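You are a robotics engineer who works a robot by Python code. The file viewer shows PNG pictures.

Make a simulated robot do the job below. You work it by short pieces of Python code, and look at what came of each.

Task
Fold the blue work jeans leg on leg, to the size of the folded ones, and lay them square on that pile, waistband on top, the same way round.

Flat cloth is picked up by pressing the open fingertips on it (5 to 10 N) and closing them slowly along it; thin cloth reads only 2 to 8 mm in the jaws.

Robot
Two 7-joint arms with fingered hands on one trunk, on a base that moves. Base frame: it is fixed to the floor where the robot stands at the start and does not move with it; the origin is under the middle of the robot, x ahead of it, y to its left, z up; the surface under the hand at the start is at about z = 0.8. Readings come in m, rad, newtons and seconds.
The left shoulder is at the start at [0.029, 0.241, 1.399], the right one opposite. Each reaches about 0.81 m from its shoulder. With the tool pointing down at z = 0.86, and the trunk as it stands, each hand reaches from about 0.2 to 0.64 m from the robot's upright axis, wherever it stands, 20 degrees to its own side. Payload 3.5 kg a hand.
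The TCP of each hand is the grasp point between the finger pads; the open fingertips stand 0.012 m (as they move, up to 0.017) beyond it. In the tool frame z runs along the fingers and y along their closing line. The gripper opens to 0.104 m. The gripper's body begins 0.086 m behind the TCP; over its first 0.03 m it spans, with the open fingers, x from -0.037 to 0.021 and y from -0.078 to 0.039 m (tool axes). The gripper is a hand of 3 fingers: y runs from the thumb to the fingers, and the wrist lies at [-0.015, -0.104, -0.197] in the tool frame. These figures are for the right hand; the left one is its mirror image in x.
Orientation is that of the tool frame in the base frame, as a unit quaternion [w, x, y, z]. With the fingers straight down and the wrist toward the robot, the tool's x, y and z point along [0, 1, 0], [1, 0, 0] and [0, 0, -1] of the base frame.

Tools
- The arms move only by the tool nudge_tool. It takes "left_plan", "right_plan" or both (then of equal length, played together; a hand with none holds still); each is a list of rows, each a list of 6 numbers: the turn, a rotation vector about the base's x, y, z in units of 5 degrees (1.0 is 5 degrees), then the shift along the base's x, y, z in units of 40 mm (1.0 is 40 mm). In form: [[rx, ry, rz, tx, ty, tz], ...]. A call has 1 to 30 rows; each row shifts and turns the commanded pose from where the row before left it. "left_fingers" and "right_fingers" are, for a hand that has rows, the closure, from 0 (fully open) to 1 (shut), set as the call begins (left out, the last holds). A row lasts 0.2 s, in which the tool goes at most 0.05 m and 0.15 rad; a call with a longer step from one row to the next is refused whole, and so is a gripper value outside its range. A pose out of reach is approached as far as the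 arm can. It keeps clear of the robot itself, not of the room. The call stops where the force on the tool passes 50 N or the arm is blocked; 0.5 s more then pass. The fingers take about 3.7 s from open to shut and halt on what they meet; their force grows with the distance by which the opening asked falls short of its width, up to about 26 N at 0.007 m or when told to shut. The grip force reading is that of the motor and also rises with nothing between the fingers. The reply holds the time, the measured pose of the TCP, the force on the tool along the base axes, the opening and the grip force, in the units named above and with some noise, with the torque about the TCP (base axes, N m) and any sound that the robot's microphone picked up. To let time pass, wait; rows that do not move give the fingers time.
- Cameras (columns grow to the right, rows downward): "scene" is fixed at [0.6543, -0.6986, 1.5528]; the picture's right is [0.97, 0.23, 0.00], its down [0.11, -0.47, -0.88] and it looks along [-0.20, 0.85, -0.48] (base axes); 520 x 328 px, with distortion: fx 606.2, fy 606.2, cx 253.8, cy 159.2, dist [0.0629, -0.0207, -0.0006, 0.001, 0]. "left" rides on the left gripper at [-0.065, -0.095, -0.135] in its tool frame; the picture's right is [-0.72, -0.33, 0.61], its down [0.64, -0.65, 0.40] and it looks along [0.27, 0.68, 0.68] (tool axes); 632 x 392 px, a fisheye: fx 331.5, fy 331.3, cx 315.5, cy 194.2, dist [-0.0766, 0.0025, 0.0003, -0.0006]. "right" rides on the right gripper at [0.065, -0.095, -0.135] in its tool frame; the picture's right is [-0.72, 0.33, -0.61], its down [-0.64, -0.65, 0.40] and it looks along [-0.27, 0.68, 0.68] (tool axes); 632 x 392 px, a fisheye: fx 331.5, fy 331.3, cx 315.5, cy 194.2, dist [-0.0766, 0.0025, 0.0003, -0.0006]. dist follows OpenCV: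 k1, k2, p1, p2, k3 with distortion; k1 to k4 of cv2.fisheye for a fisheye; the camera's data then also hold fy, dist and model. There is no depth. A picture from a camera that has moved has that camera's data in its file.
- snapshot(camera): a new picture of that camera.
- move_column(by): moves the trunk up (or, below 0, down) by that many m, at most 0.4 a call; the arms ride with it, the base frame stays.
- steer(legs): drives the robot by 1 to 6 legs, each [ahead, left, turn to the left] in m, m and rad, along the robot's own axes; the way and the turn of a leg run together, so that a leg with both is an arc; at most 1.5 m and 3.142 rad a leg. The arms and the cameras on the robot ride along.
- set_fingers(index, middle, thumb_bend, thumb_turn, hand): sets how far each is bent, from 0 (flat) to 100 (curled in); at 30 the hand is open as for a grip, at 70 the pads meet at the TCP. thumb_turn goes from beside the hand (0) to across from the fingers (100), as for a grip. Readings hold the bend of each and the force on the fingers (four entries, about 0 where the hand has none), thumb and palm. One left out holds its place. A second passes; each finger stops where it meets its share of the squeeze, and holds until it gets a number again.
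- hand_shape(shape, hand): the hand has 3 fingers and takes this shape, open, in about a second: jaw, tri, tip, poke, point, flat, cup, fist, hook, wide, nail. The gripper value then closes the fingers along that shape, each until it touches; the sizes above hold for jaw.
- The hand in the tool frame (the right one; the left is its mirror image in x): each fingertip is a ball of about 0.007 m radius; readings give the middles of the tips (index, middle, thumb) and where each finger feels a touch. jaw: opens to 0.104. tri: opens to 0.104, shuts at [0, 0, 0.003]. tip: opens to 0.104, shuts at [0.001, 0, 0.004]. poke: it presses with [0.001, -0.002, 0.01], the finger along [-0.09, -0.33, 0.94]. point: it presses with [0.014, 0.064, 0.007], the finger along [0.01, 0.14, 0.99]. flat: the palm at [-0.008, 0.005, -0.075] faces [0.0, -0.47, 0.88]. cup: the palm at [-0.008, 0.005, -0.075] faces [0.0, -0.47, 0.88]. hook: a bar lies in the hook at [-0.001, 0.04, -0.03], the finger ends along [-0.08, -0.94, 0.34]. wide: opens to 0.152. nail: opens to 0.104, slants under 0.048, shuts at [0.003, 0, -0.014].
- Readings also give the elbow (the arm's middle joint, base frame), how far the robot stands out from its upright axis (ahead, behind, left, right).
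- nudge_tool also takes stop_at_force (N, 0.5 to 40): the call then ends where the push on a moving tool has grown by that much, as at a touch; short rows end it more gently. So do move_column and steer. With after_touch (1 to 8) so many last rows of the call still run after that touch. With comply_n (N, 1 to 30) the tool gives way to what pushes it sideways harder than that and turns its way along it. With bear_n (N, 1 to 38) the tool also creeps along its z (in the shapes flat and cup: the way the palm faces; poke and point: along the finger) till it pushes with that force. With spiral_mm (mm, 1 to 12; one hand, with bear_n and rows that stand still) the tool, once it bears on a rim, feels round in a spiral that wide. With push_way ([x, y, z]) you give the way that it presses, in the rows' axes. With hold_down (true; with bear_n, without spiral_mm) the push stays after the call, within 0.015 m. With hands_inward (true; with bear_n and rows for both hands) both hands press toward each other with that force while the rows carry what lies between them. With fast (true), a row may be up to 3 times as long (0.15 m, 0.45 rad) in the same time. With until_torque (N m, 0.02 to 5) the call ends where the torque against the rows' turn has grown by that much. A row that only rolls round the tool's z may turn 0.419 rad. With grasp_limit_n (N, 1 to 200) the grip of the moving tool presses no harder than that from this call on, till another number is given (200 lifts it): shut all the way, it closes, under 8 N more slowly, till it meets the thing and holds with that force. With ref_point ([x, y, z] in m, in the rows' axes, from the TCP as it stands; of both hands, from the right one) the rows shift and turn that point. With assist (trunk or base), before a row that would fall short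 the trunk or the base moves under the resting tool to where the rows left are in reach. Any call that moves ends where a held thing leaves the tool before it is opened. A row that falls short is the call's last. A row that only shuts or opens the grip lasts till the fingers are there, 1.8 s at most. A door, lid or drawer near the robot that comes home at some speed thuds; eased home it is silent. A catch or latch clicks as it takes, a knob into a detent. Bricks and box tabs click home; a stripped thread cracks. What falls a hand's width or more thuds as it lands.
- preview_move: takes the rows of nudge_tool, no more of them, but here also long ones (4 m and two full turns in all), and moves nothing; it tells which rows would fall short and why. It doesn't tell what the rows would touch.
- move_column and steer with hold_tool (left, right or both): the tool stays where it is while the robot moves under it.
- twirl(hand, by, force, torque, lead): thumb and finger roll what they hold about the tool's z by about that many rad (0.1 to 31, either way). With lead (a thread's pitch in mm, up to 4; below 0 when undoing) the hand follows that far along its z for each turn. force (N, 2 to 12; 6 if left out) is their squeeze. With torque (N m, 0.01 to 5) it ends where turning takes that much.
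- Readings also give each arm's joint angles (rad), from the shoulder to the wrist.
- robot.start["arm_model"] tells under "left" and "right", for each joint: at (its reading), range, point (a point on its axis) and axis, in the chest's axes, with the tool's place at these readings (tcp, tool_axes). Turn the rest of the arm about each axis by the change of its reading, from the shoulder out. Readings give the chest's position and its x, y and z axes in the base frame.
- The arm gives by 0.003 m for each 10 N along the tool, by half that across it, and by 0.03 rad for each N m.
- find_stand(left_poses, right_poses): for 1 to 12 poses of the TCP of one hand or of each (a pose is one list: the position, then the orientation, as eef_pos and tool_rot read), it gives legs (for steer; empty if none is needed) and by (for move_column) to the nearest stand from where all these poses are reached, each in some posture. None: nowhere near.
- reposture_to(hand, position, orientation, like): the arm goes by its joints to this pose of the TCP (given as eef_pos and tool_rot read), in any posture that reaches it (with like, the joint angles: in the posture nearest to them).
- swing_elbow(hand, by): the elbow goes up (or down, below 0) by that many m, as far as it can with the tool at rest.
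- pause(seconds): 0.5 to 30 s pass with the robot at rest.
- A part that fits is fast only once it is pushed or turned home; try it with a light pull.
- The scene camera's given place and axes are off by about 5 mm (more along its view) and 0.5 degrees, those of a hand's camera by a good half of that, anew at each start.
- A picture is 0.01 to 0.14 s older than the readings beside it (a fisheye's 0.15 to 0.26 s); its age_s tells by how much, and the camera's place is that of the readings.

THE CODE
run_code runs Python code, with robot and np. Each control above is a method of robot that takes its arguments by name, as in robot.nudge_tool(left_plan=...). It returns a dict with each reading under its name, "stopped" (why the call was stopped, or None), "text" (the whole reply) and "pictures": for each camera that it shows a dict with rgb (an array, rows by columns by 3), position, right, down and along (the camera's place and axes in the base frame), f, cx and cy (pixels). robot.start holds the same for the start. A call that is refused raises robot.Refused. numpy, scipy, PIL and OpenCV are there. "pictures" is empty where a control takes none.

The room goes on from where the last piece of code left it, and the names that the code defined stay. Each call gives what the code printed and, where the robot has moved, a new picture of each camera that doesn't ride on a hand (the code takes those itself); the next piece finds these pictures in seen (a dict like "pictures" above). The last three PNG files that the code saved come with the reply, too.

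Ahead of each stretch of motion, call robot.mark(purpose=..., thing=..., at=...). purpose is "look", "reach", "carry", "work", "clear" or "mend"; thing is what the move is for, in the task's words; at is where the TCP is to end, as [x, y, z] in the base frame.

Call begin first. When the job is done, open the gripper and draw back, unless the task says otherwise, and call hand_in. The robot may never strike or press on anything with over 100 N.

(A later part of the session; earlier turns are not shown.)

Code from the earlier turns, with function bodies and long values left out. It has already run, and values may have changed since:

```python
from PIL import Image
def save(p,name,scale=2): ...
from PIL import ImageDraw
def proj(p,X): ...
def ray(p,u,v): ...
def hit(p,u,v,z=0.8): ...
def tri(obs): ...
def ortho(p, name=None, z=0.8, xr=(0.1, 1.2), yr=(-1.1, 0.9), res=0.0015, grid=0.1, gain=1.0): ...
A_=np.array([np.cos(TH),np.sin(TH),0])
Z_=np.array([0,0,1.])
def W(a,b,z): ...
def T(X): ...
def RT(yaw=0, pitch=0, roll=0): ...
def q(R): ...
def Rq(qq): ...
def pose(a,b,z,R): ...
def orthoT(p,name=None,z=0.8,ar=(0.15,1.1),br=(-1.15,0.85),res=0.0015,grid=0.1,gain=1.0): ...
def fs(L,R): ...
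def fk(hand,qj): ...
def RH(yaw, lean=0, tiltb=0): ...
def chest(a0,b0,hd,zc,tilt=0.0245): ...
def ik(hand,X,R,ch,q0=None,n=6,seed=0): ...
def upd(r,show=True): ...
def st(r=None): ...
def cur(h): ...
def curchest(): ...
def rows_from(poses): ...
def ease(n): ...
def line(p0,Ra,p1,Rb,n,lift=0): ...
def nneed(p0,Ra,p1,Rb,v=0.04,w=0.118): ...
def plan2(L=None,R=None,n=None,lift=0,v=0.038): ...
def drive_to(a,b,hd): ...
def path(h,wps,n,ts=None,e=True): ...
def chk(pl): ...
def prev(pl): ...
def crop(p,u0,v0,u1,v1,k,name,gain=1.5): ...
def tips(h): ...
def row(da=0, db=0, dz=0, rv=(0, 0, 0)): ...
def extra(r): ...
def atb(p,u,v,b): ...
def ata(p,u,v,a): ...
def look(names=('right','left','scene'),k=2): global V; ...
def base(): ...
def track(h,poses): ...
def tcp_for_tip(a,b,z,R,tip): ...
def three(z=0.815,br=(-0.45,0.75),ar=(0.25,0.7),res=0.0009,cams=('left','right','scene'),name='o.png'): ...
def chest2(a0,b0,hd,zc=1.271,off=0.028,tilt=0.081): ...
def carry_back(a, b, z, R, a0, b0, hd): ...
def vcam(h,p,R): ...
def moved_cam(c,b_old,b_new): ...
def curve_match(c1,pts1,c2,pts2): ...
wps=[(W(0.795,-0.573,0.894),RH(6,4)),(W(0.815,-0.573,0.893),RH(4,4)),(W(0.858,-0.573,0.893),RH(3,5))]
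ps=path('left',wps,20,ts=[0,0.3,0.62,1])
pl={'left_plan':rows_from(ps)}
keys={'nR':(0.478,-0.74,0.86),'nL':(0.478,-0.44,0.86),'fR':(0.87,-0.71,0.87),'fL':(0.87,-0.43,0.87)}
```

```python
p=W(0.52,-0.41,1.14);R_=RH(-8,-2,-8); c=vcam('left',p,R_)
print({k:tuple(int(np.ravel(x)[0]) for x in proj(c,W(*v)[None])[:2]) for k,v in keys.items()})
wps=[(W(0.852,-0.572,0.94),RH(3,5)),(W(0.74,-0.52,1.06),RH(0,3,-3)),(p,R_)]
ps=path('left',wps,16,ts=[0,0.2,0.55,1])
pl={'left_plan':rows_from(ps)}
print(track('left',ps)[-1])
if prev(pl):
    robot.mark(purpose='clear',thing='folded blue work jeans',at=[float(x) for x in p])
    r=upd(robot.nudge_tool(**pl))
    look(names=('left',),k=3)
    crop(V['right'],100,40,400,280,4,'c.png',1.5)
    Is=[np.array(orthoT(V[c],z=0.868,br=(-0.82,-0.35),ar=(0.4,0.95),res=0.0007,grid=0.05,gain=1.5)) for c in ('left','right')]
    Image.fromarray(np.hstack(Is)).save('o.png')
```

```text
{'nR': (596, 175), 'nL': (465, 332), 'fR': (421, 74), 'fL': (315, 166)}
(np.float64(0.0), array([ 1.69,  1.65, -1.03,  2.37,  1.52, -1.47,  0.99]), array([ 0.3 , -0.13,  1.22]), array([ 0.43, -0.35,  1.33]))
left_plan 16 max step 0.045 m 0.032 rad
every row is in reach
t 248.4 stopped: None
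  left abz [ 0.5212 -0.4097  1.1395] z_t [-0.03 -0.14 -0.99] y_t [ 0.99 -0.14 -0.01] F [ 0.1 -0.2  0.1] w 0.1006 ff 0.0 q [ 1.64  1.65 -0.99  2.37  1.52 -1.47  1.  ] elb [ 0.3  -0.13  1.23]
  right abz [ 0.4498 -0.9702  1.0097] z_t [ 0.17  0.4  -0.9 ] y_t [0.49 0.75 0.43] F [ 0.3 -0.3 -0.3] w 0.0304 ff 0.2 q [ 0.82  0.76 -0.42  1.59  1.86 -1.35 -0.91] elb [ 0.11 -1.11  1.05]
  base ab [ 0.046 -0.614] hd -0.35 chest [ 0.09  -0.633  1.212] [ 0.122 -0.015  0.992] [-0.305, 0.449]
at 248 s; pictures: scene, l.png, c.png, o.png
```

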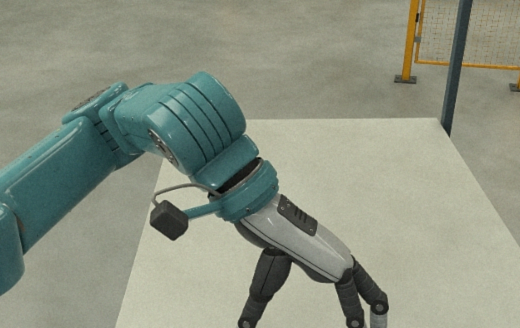

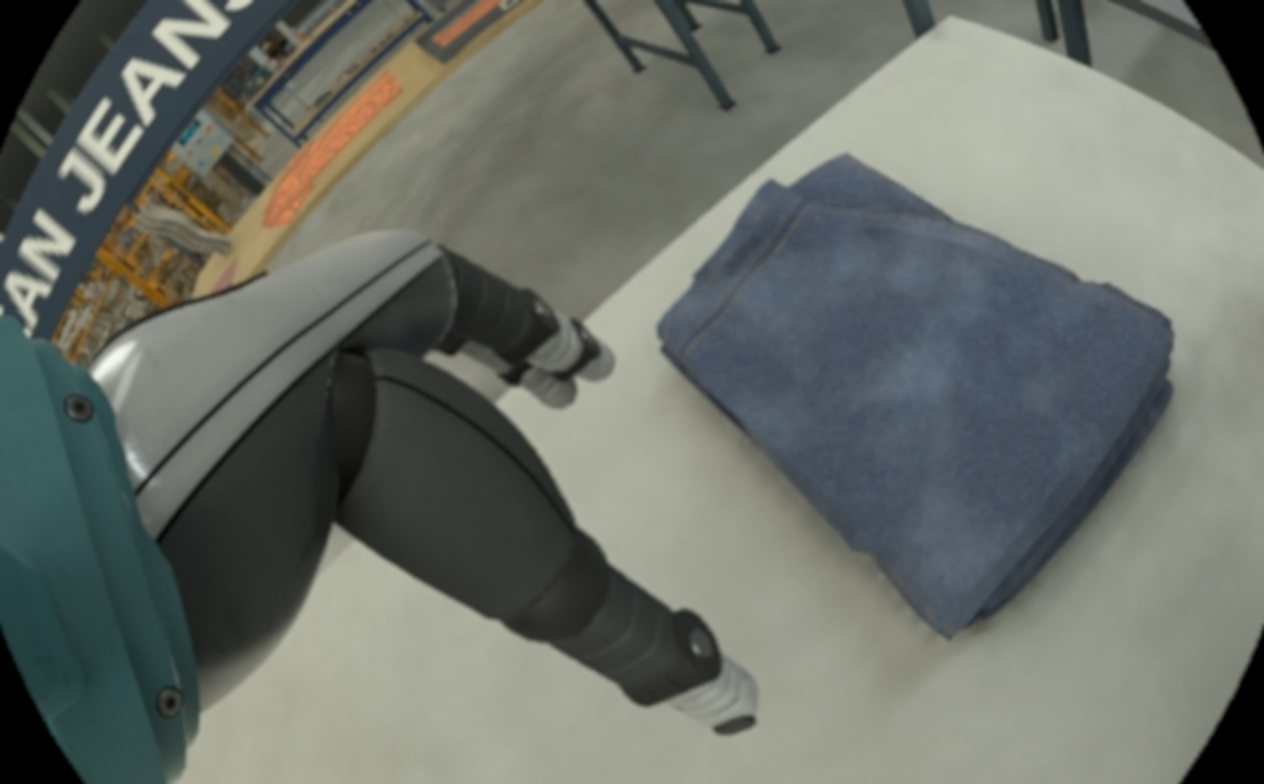

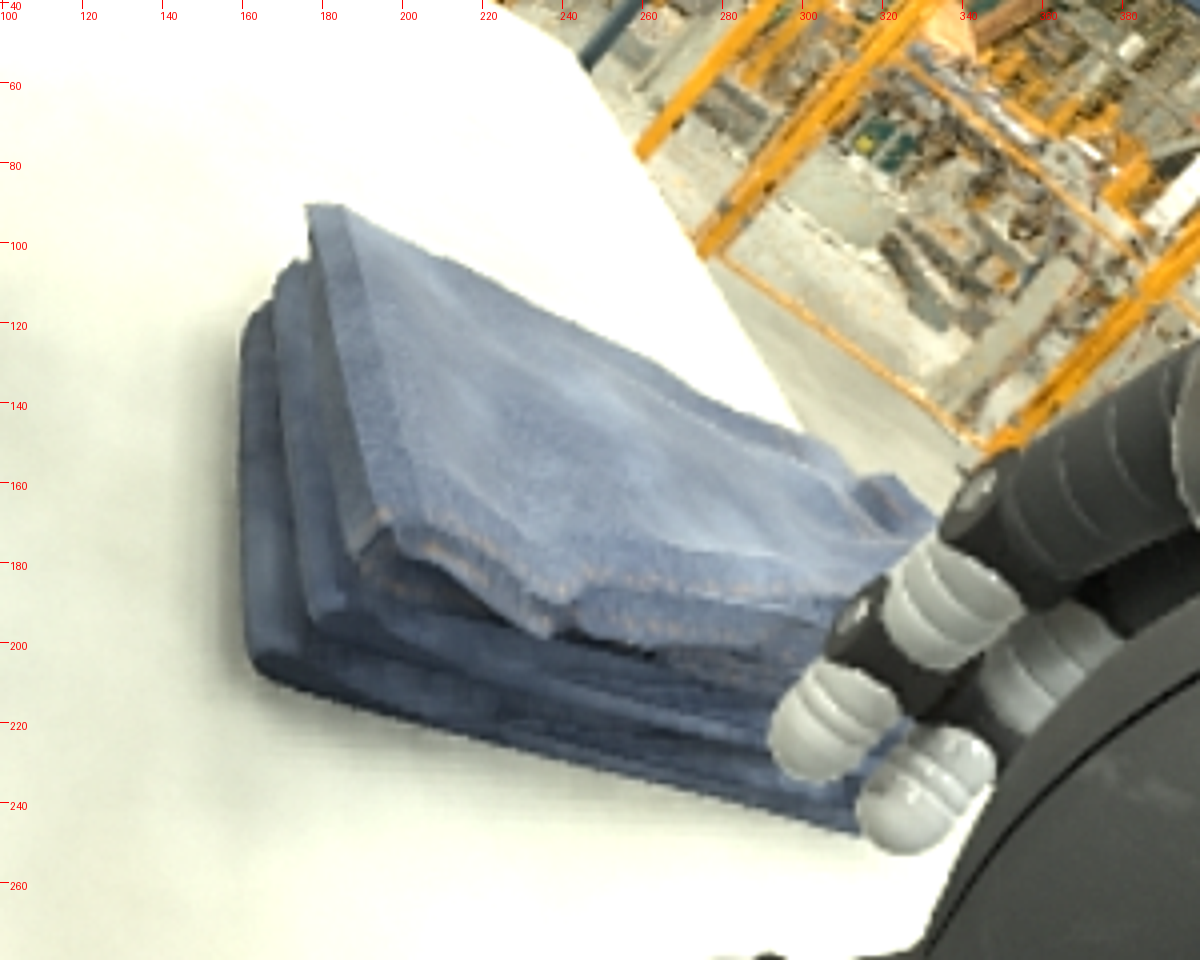

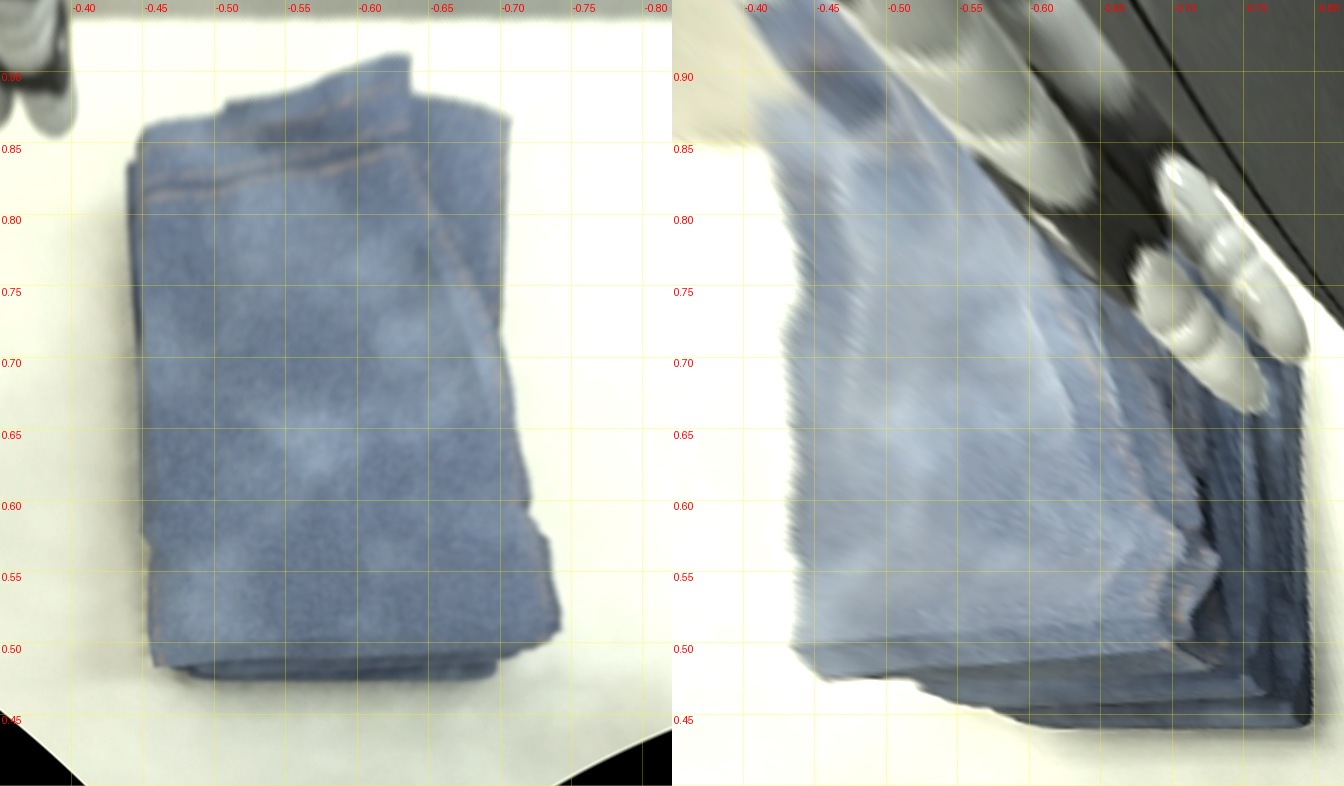

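```python
Lf=V['left']; Rf=V['right']
crop(Lf,310,60,470,200,8,'c.png',1.6)
crop(Rf,260,125,360,205,10,'c2.png',1.6)
def t2(n,a,b):
    X,e=tri([(Lf,*a),(Rf,*b)]); print(n,T(X).round(3),round(sum(e),4))
t2('near left',(474,318),(176,91))
t2('near right',(585,161),(198,171))
t2('right notch',(541,140),(246,181))
print('waistband edge'); curve_match(Rf,[(301,148),(309,156),(314,160),(322,158),(328,163),(333,169)],Lf,[(329,164),(338,150),(347,143),(348,136),(362,118),(375,101),(386,91),(396,94)])
print('left edge'); curve_match(Rf,[(210,103),(240,119),(265,131),(285,143)],Lf,[(474,318),(437,277),(425,272),(385,226),(350,190),(329,164)])
# overlay of the pile outline measured before
I=orthoT(Lf,None,z=0.875,br=(-0.82,-0.35),ar=(0.4,0.95),res=0.0007,grid=0.05,gain=1.5); d=ImageDraw.Draw(I)
out=[(0.478,-0.47),(0.58,-0.452),(0.853,-0.44),(0.863,-0.62),(0.83,-0.63),(0.83,-0.70),(0.485,-0.725),(0.478,-0.47)]
d.line([((-0.35-b)/0.0007,(0.95-a)/0.0007) for a,b in out],fill=(255,0,0),width=2); I.save('o.png')
```

```text
near left [ 0.48  -0.458  0.869] 0.0114
near right [ 0.498 -0.725  0.885] 0.0146
right notch [ 0.579 -0.705  0.887] 0.0086
waistband edge
   (301, 148) [ 0.828 -0.448  0.884] 0.0158
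   (309, 156) [ 0.852 -0.455  0.873] 0.0003
   (314, 160) [ 0.855 -0.475  0.878] 0.0002
   (322, 158) [ 0.839 -0.509  0.904] 0.0003
   (328, 163) [ 0.841 -0.533  0.909] 0.0004
   (333, 169) [ 0.846 -0.553  0.909] 0.0003
left edge
   (210, 103) [ 0.552 -0.457  0.877] 0.0009
   (240, 119) [ 0.636 -0.45   0.873] 0.0006
   (265, 131) [ 0.707 -0.449  0.875] 0.0005
   (285, 143) [ 0.774 -0.447  0.871] 0.0006
at 248 s; pictures: c.png, c2.png, o.png
```

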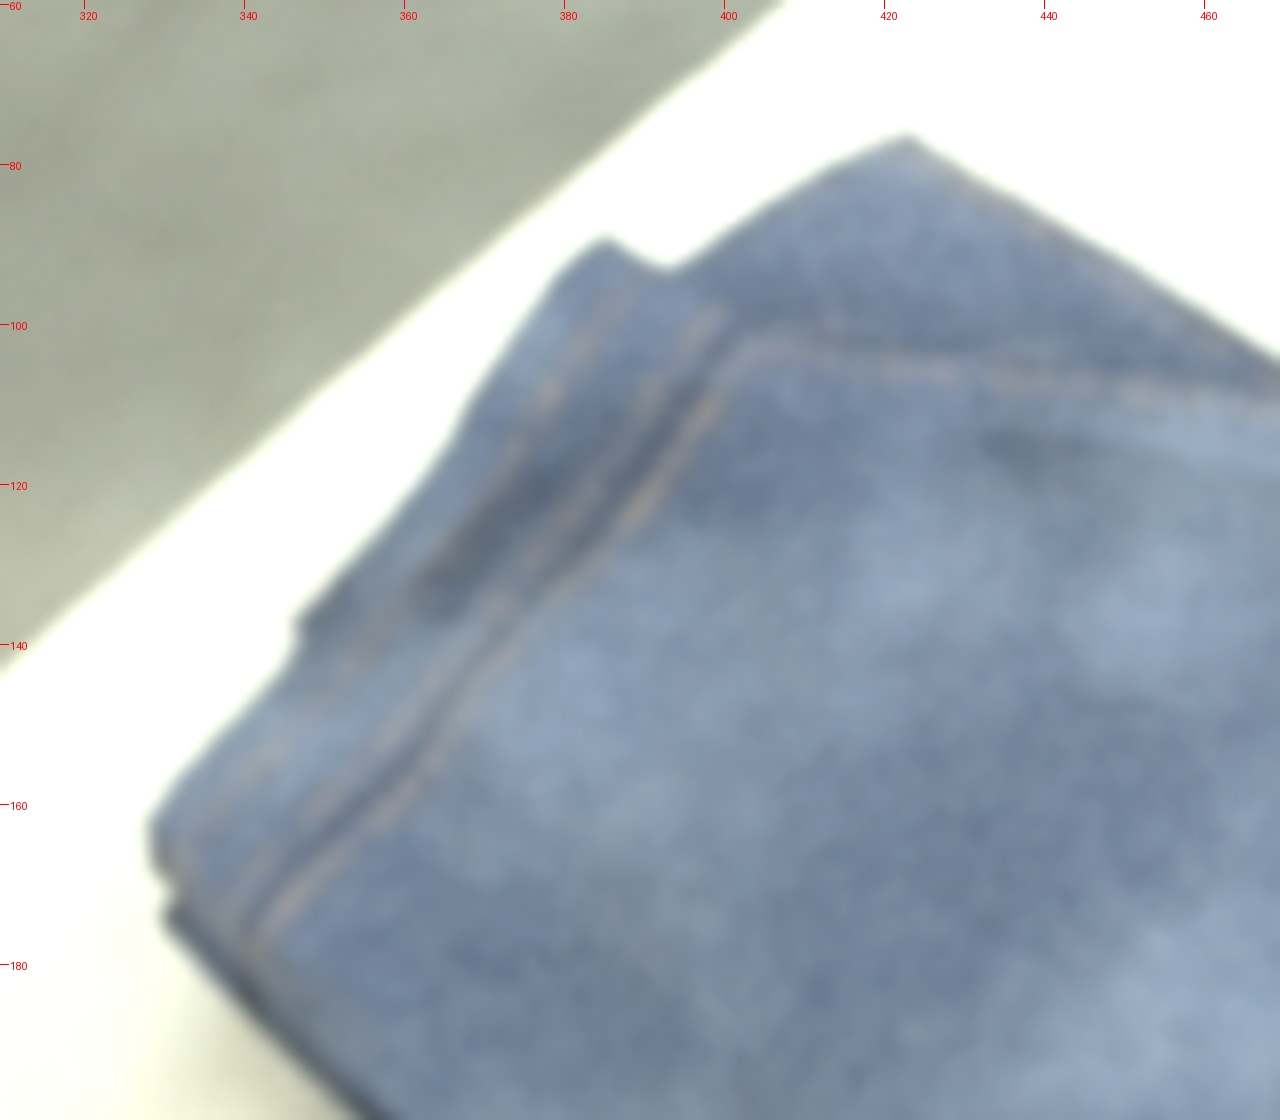

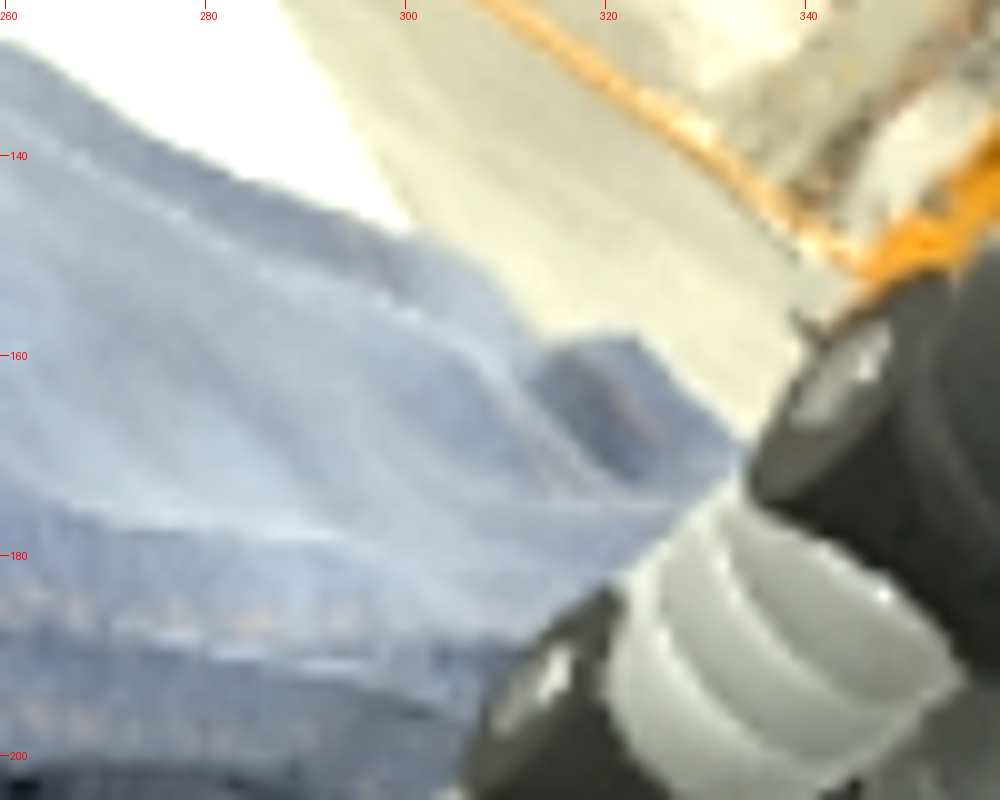

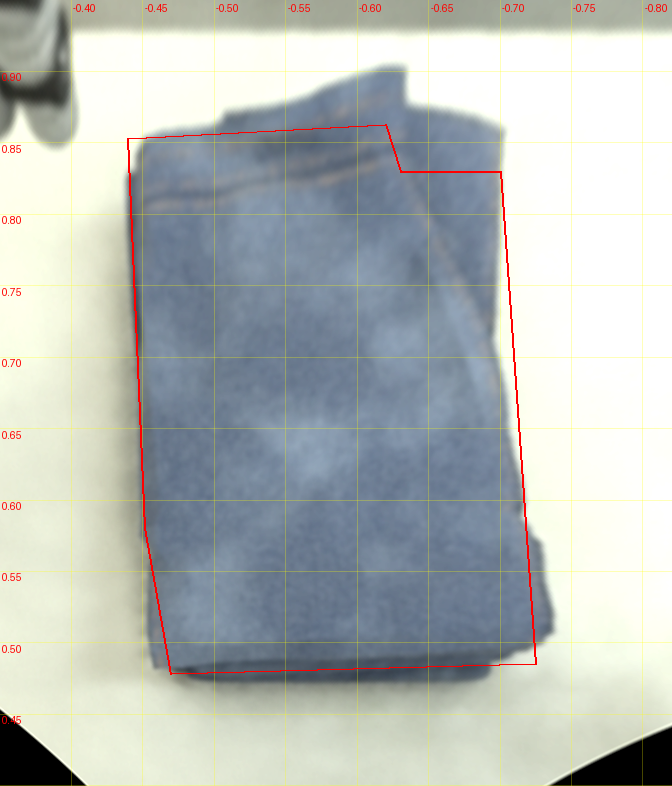

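```python
keys['lip']=(0.85,-0.61,0.915)
for (a,b,z,yaw,le,tb) in [(0.45,-0.98,1.03,38,14,22),(0.48,-0.98,1.02,38,14,24),(0.45,-0.98,1.03,32,14,20)]:
    p=W(a,b,z);R_=RH(yaw,le,tb); c=vcam('right',p,R_)
    print((a,b,z,yaw,le,tb),T(c['position']).round(2),{k:tuple(int(np.ravel(x)[0]) for x in proj(c,W(*v)[None])[:2]) for k,v in keys.items()})
p=W(0.46,-0.98,1.03);R_=RH(36,14,22)
pl=plan2(R=(p,R_),n=9)
if prev(pl):
    robot.mark(purpose='clear',thing='folded blue work jeans',at=[float(x) for x in p])
    r=upd(robot.nudge_tool(**pl,right_fingers=0.0))
    look(names=('right',),k=3)
    crop(V['right'],60,60,330,260,5,'c.png',1.5)
```

```text
(0.45, -0.98, 1.03, 38, 14, 22) [ 0.31 -1.03  1.12] {'nR': (123, 189), 'nL': (90, 82), 'fR': (295, 174), 'fL': (230, 103), 'lip': (273, 128)}
(0.48, -0.98, 1.02, 38, 14, 24) [ 0.34 -1.03  1.11] {'nR': (104, 191), 'nL': (76, 86), 'fR': (288, 175), 'fL': (220, 105), 'lip': (264, 128)}
(0.45, -0.98, 1.03, 32, 14, 20) [ 0.31 -1.01  1.13] {'nR': (112, 185), 'nL': (71, 76), 'fR': (282, 155), 'fL': (213, 85), 'lip': (258, 109)}
right_plan 9 max step 0.003 m 0.058 rad
every row is in reach
t 250.7 stopped: None
  left abz [ 0.5212 -0.4088  1.1394] z_t [-0.03 -0.14 -0.99] y_t [ 0.99 -0.14 -0.01] F [ 0.3 -0.3  0.2] w 0.1006 ff 0.1 q [ 1.64  1.65 -0.99  2.37  1.52 -1.47  0.99] elb [ 0.3  -0.13  1.23]
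  right abz [ 0.4604 -0.9797  1.0298] z_t [ 0.24  0.36 -0.9 ] y_t [0.78 0.47 0.4 ] F [-0.6 -0.2 -0.2] w 0.0983 ff 0.1 q [ 0.74  0.87 -0.39  1.82  1.64 -1.08 -0.4 ] elb [ 0.08 -1.12  1.06]
  base ab [ 0.046 -0.614] hd -0.35 chest [ 0.09  -0.633  1.212] [ 0.122 -0.015  0.992] [-0.305, 0.449]
at 251 s; pictures: scene, r.png, c.png
```

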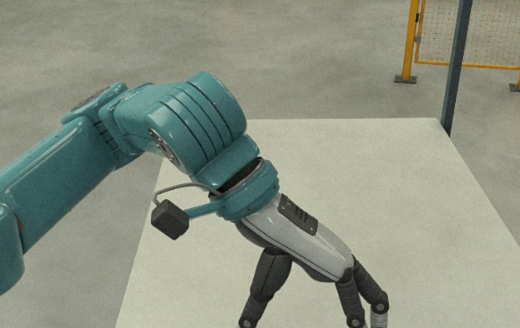

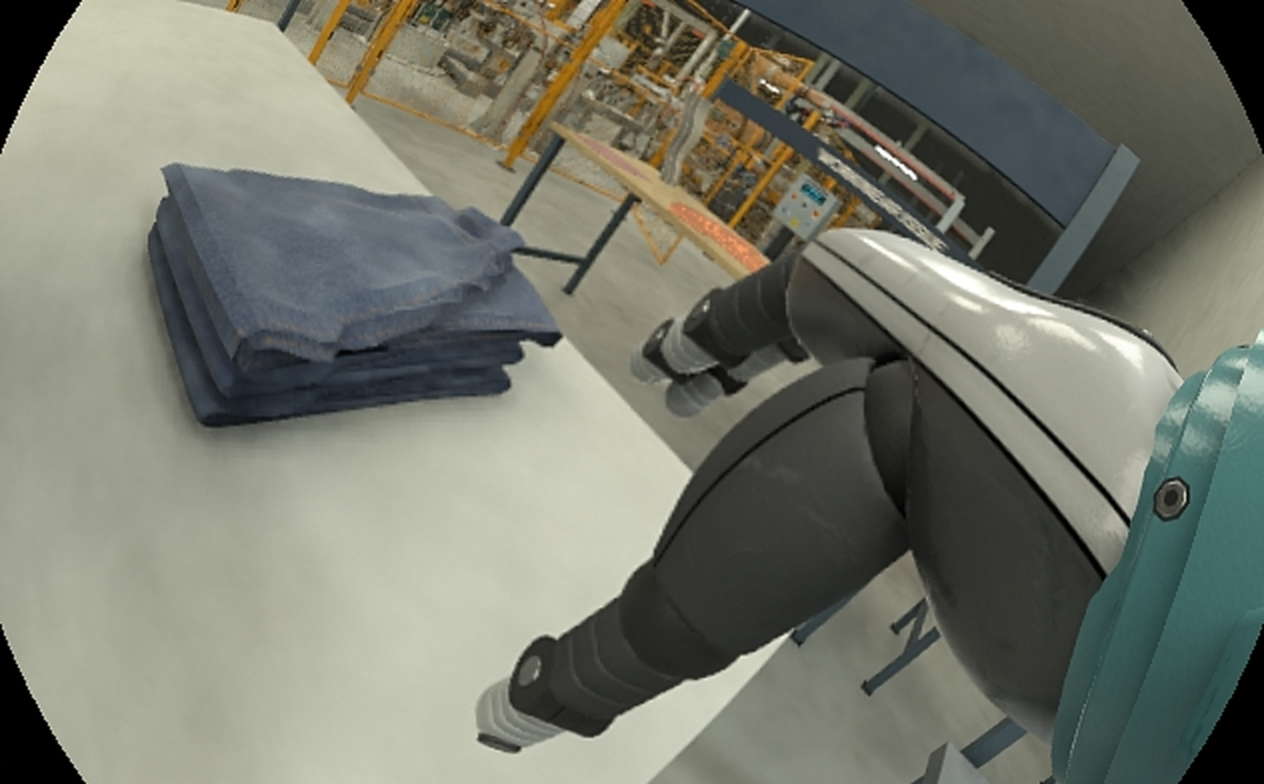

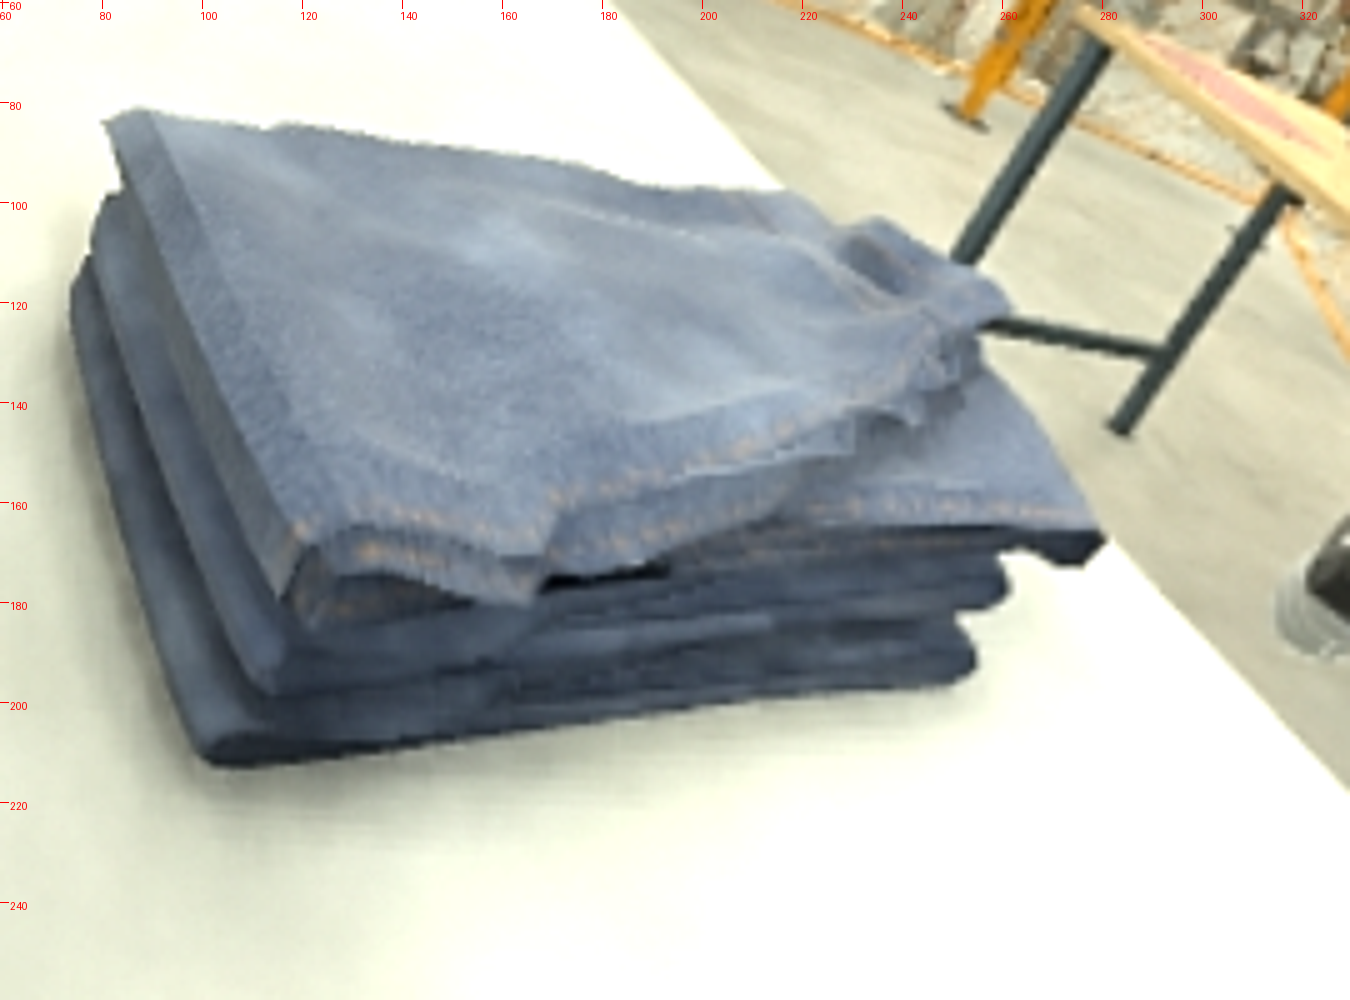

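```python
Rf=V['right']
t2('waistband right corner',(386,90),(262,122))
t2('waistband step',(346.5,137),(234,103))
t2('waistband left',(328,162),(219,98))
t2('seam corner',(403,103),(245,123))
t2('fold2 corner',(423,76.5),(280,167))
t2('near left',(474,318),(81,83))
t2('near right',(585,161),(120,166))
for n,(u,v) in {'pile top far R':(261,177),'pile bottom far R':(254,191),'pile top near R':(112,196),'pile bottom near R':(101,211)}.items():
    print(n,[T(hit(Rf,u,v,z)).round(3) for z in ((0.832,0.84) if 'top' in n else (0.805,0.812))])
crop(Rf,190,85,290,185,12,'c.png',1.7)
```

```text
waistband right corner [ 0.842 -0.61   0.919] 0.0065
waistband step [ 0.844 -0.504  0.9  ] 0.0001
waistband left [ 0.844 -0.451  0.883] 0.0032
seam corner [ 0.798 -0.609  0.91 ] 0.0082
fold2 corner [ 0.857 -0.701  0.872] 0.0072
near left [ 0.481 -0.458  0.87 ] 0.0078
near right [ 0.496 -0.723  0.887] 0.017
pile top far R [array([ 0.834, -0.688,  0.832]), array([ 0.82 , -0.697,  0.84 ])]
pile bottom far R [array([ 0.822, -0.7  ,  0.805]), array([ 0.811, -0.707,  0.812])]
pile top near R [array([ 0.491, -0.719,  0.832]), array([ 0.486, -0.727,  0.84 ])]
pile bottom near R [array([ 0.478, -0.719,  0.805]), array([ 0.475, -0.726,  0.812])]
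at 251 s; pictures: c.png
```

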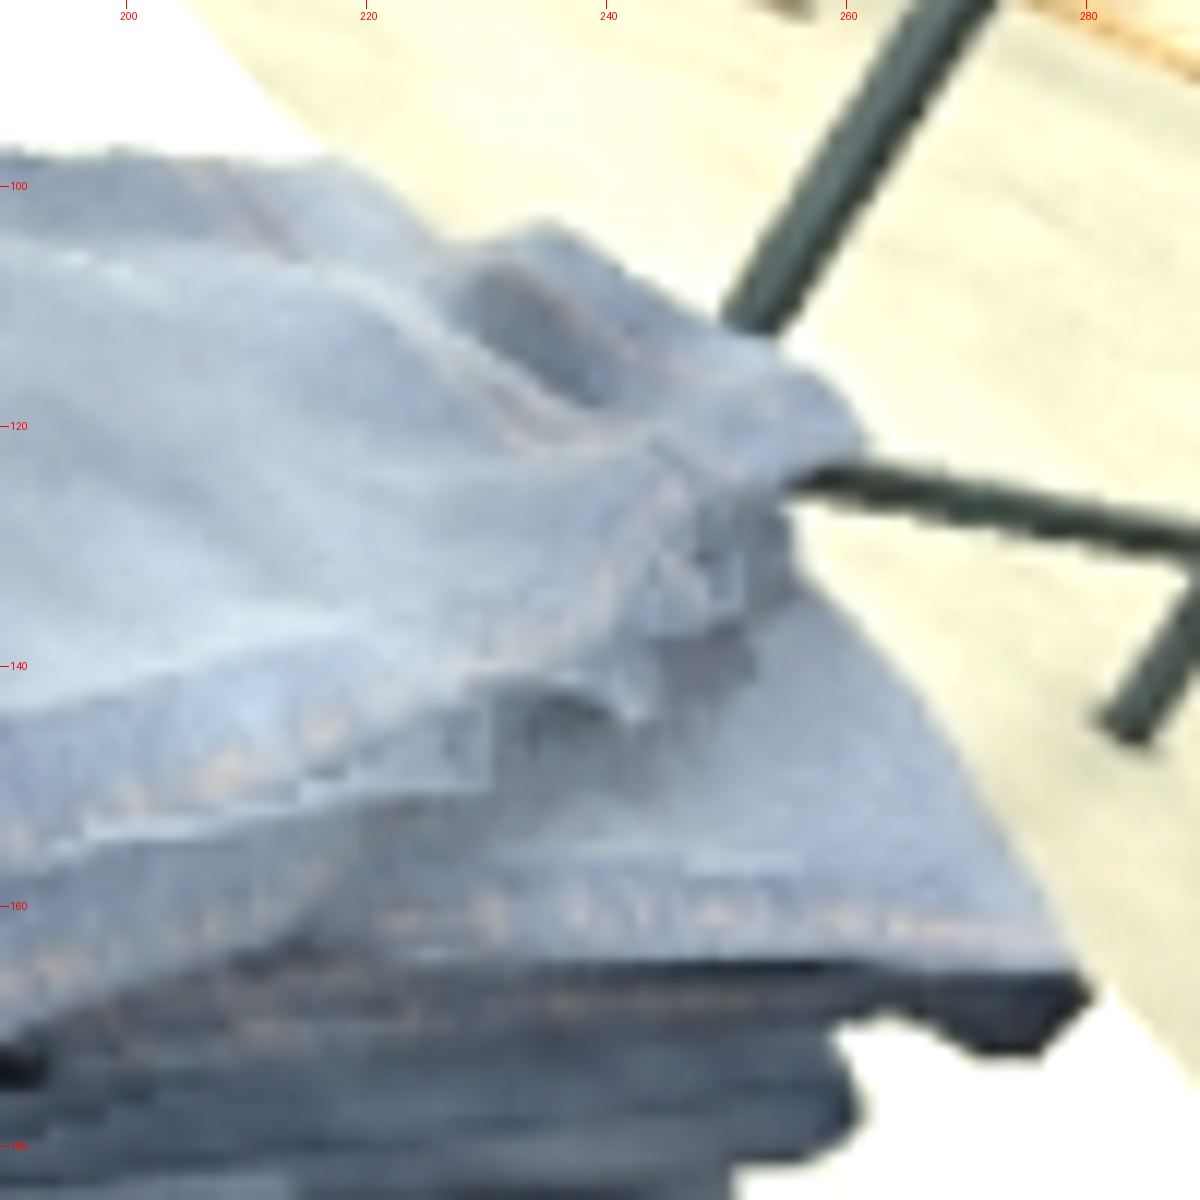

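```python
R_=RH(20,0); pt=tcp_for_tip(0.826,-0.588,0.935,R_,np.array([0.0025,0.059,0.0035])); print(T(pt))
ps=path('left',[(pt+Z_*0.06-A_*0.04,RH(16,0)),(pt,R_)],14,ts=[0,0.72,1])
pl={'left_plan':rows_from(ps)}
print(track('left',ps)[-1])
if prev({'left_plan':pl['left_plan']+[row(0,0,-0.01)]*9}):
    robot.mark(purpose='work',thing='waistband of the jeans, patted flat',at=[float(x) for x in pt-Z_*0.075])
    r=upd(robot.nudge_tool(**pl))
    r=upd(robot.nudge_tool(left_plan=[row(0,0,-0.005)]*19,stop_at_force=14))
    print(tips('left'))
    look(names=('left',),k=2)
    crop(V['right'],60,40,330,240,5,'c.png',1.5)
```

```text
[ 0.77141319 -0.61052842  0.9385    ]
(np.float64(0.0), array([ 1.47,  0.42, -1.4 ,  1.06,  0.72, -1.4 ,  1.39]), array([ 0.49, -0.42,  1.15]), array([ 0.67, -0.63,  1.14]))
left_plan 23 max step 0.041 m 0.054 rad
every row is in reach
t 254.0 stopped: None
  left abz [ 0.7716 -0.6104  0.9383] z_t [ 0.  0. -1.] y_t [0.94 0.33 0.  ] F [ 0.1 -0.   0.1] w 0.1006 ff 0.1 q [ 1.47  0.43 -1.4   1.06  0.72 -1.4   1.38] elb [ 0.49 -0.42  1.15]
  right abz [ 0.4598 -0.9795  1.0308] z_t [ 0.24  0.36 -0.9 ] y_t [0.78 0.47 0.4 ] F [-0.1 -1.   0.2] w 0.0983 ff 0.1 q [ 0.74  0.87 -0.39  1.82  1.64 -1.08 -0.4 ] elb [ 0.08 -1.12  1.06]
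  base ab [ 0.046 -0.614] hd -0.35 chest [ 0.09  -0.633  1.212] [ 0.122 -0.015  0.992] [-0.305, 0.449]
t 257.6 stopped: stopped in row 15 (left hand): the force on the tool changed by as much as was asked; the commanded pose now lies on the row's line, as far along as the tool got
  left abz [ 0.7729 -0.611   0.8835] z_t [ 0.02  0.01 -1.  ] y_t [0.94 0.34 0.03] F [0.2 0.1 6.1] w 0.0963 ff 0.1 q [ 1.39  0.38 -1.44  0.97  0.65 -1.28  1.44] elb [ 0.48 -0.43  1.12]
  right abz [ 0.4589 -0.9795  1.031 ] z_t [ 0.24  0.36 -0.9 ] y_t [0.78 0.47 0.4 ] F [ 0.3 -0.3  0.2] w 0.0983 ff 0.1 q [ 0.74  0.87 -0.39  1.82  1.64 -1.08 -0.4 ] elb [ 0.08 -1.12  1.06]
  base ab [ 0.046 -0.614] hd -0.35 chest [ 0.089 -0.633  1.212] [ 0.121 -0.015  0.993] [-0.307, 0.448]
[[ 0.83111472 -0.59648049  0.8828938 ]
 [ 0.82463056 -0.58021707  0.8807779 ]
 [ 0.71572813 -0.63175892  0.88137503]]
at 258 s; pictures: scene, l.png, c.png
```

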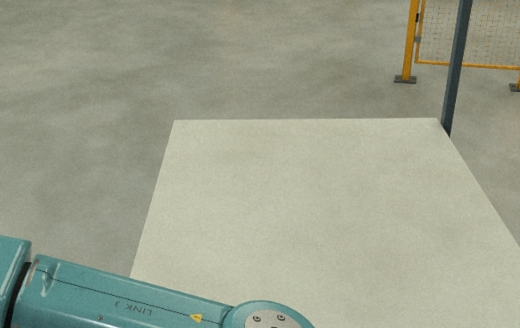

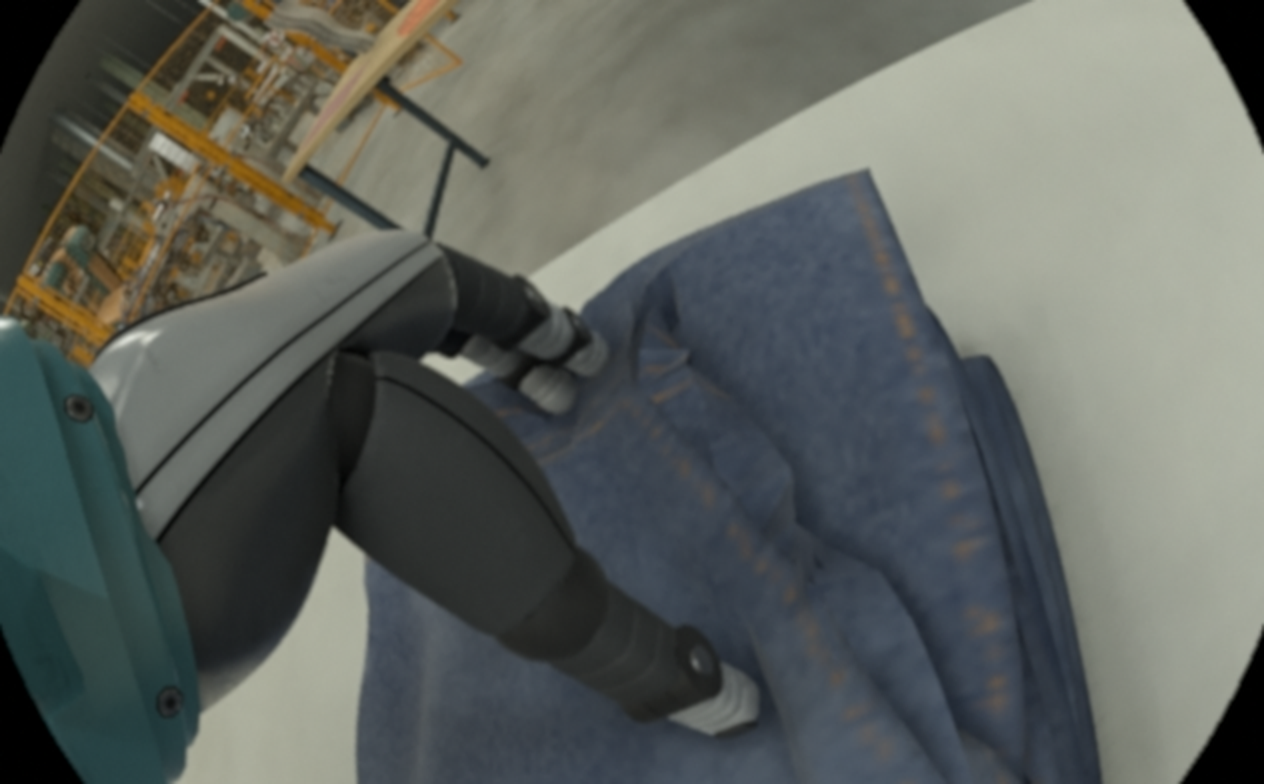

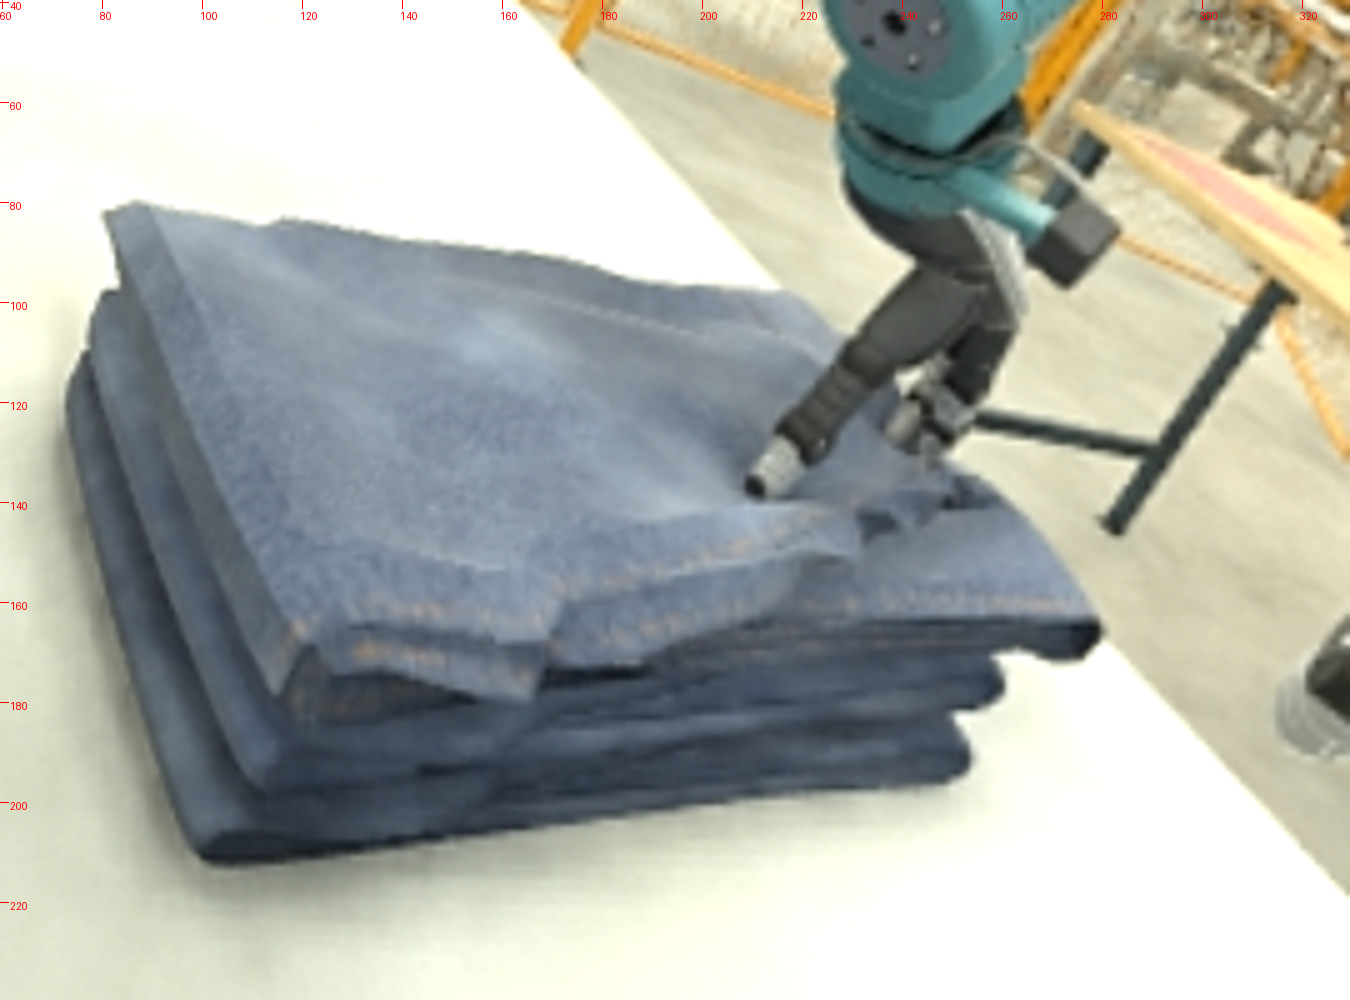

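```python
p=W(0.49,-0.39,1.13);R_=RH(-10,0,-9)
p0,R0=cur('left')
wps=[(p0+Z_*0.06,R0),(W(0.69,-0.55,1.05),RH(10,0,-3)),(p,R_)]
ps=path('left',wps,18,ts=[0,0.27,0.58,1])
pl={'left_plan':rows_from(ps)}
print(track('left',ps)[-1])
if prev(pl):
    robot.mark(purpose='clear',thing='folded blue work jeans',at=[float(x) for x in p])
    r=upd(robot.nudge_tool(**pl))
    look(names=('left',),k=3)
    Lf=V['left']; Rf=V['right']
    crop(Rf,60,60,330,260,5,'c.png',1.5)
    I=orthoT(Lf,None,z=0.875,br=(-0.82,-0.35),ar=(0.4,0.95),res=0.0007,grid=0.05,gain=1.5); d=ImageDraw.Draw(I)
    d.line([((-0.35-b)/0.0007,(0.95-a)/0.0007) for a,b in out],fill=(255,0,0),width=2); I.save('o.png')
```

```text
Traceback (most recent call last):
  File "code88", line 3, in <module>
    wps=[(p0+Z_*0.06,R0),(W(0.69,-0.55,1.05),RH(10,0,-3)),(p,R_)]
                                             ~~^^^^^^^^^
  File "code8", line 7, in RH
    return Rot.from_rotvec(A_*np.radians(tiltb))*Rot.from_rotvec(-B_*np.radians(lean))*RT(yaw)
                                                                                       ~~^^^^^
  File "code4", line 10, in RT
    return Rot.from_euler('z',TH+np.radians(yaw))*Rot.from_euler('y',-np.radians(pitch))*Rot.from_euler('x',np.radians(roll))*Rot.from_matrix(R0)
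                                                                                                                              ~~~~~~~~~~~~~~~^^^^
ValueError: setting an array element with a sequence.
at 258 s; pictures: none, as the robot has not moved
```

```python
R0=np.array([[0,1,0],[1,0,0],[0,0,-1.0]])
pa,Ra=cur('left')
print('check',np.degrees((RH(20,0)*Ra.inv()).magnitude()),np.degrees((RH(-10,0,-9)*R_.inv()).magnitude()))
wps=[(pa+Z_*0.06,Ra),(W(0.69,-0.55,1.05),RH(10,0,-3)),(p,R_)]
ps=path('left',wps,18,ts=[0,0.27,0.58,1])
pl={'left_plan':rows_from(ps)}
print(track('left',ps)[-1])
if prev(pl) and (RH(20,0)*Ra.inv()).magnitude()<0.1:
    robot.mark(purpose='clear',thing='folded blue work jeans',at=[float(x) for x in p])
    r=upd(robot.nudge_tool(**pl))
    look(names=('left',),k=3)
    Lf=V['left']; Rf=V['right']
    crop(Rf,60,60,330,260,5,'c.png',1.5)
    I=orthoT(Lf,None,z=0.875,br=(-0.82,-0.35),ar=(0.4,0.95),res=0.0007,grid=0.05,gain=1.5); d=ImageDraw.Draw(I)
    d.line([((-0.35-b)/0.0007,(0.95-a)/0.0007) for a,b in out],fill=(255,0,0),width=2); I.save('o.png')
```

```text
check 1.4360700847353378 0.0
(np.float64(0.0), array([ 1.64,  1.87, -1.02,  2.48,  1.58, -1.31,  0.9 ]), array([ 0.23, -0.11,  1.23]), array([ 0.39, -0.33,  1.32]))
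left_plan 18 max step 0.040 m 0.057 rad
every row is in reach
t 263.1 stopped: None
  left abz [ 0.4887 -0.3905  1.1262] z_t [-0.02 -0.15 -0.99] y_t [ 0.98 -0.18  0.01] F [0.1 0.1 0.1] w 0.0998 ff 0.0 q [ 1.68  1.86 -1.06  2.48  1.58 -1.33  0.89] elb [ 0.23 -0.11  1.23]
  right abz [ 0.46   -0.9796  1.0304] z_t [ 0.24  0.36 -0.9 ] y_t [0.78 0.47 0.4 ] F [-0.7 -0.3 -0.3] w 0.0983 ff 0.1 q [ 0.73  0.87 -0.39  1.82  1.64 -1.08 -0.4 ] elb [ 0.08 -1.12  1.06]
  base ab [ 0.046 -0.614] hd -0.35 chest [ 0.09  -0.633  1.213] [ 0.121 -0.015  0.992] [-0.307, 0.448]
at 263 s; pictures: scene, l.png, c.png, o.png
```

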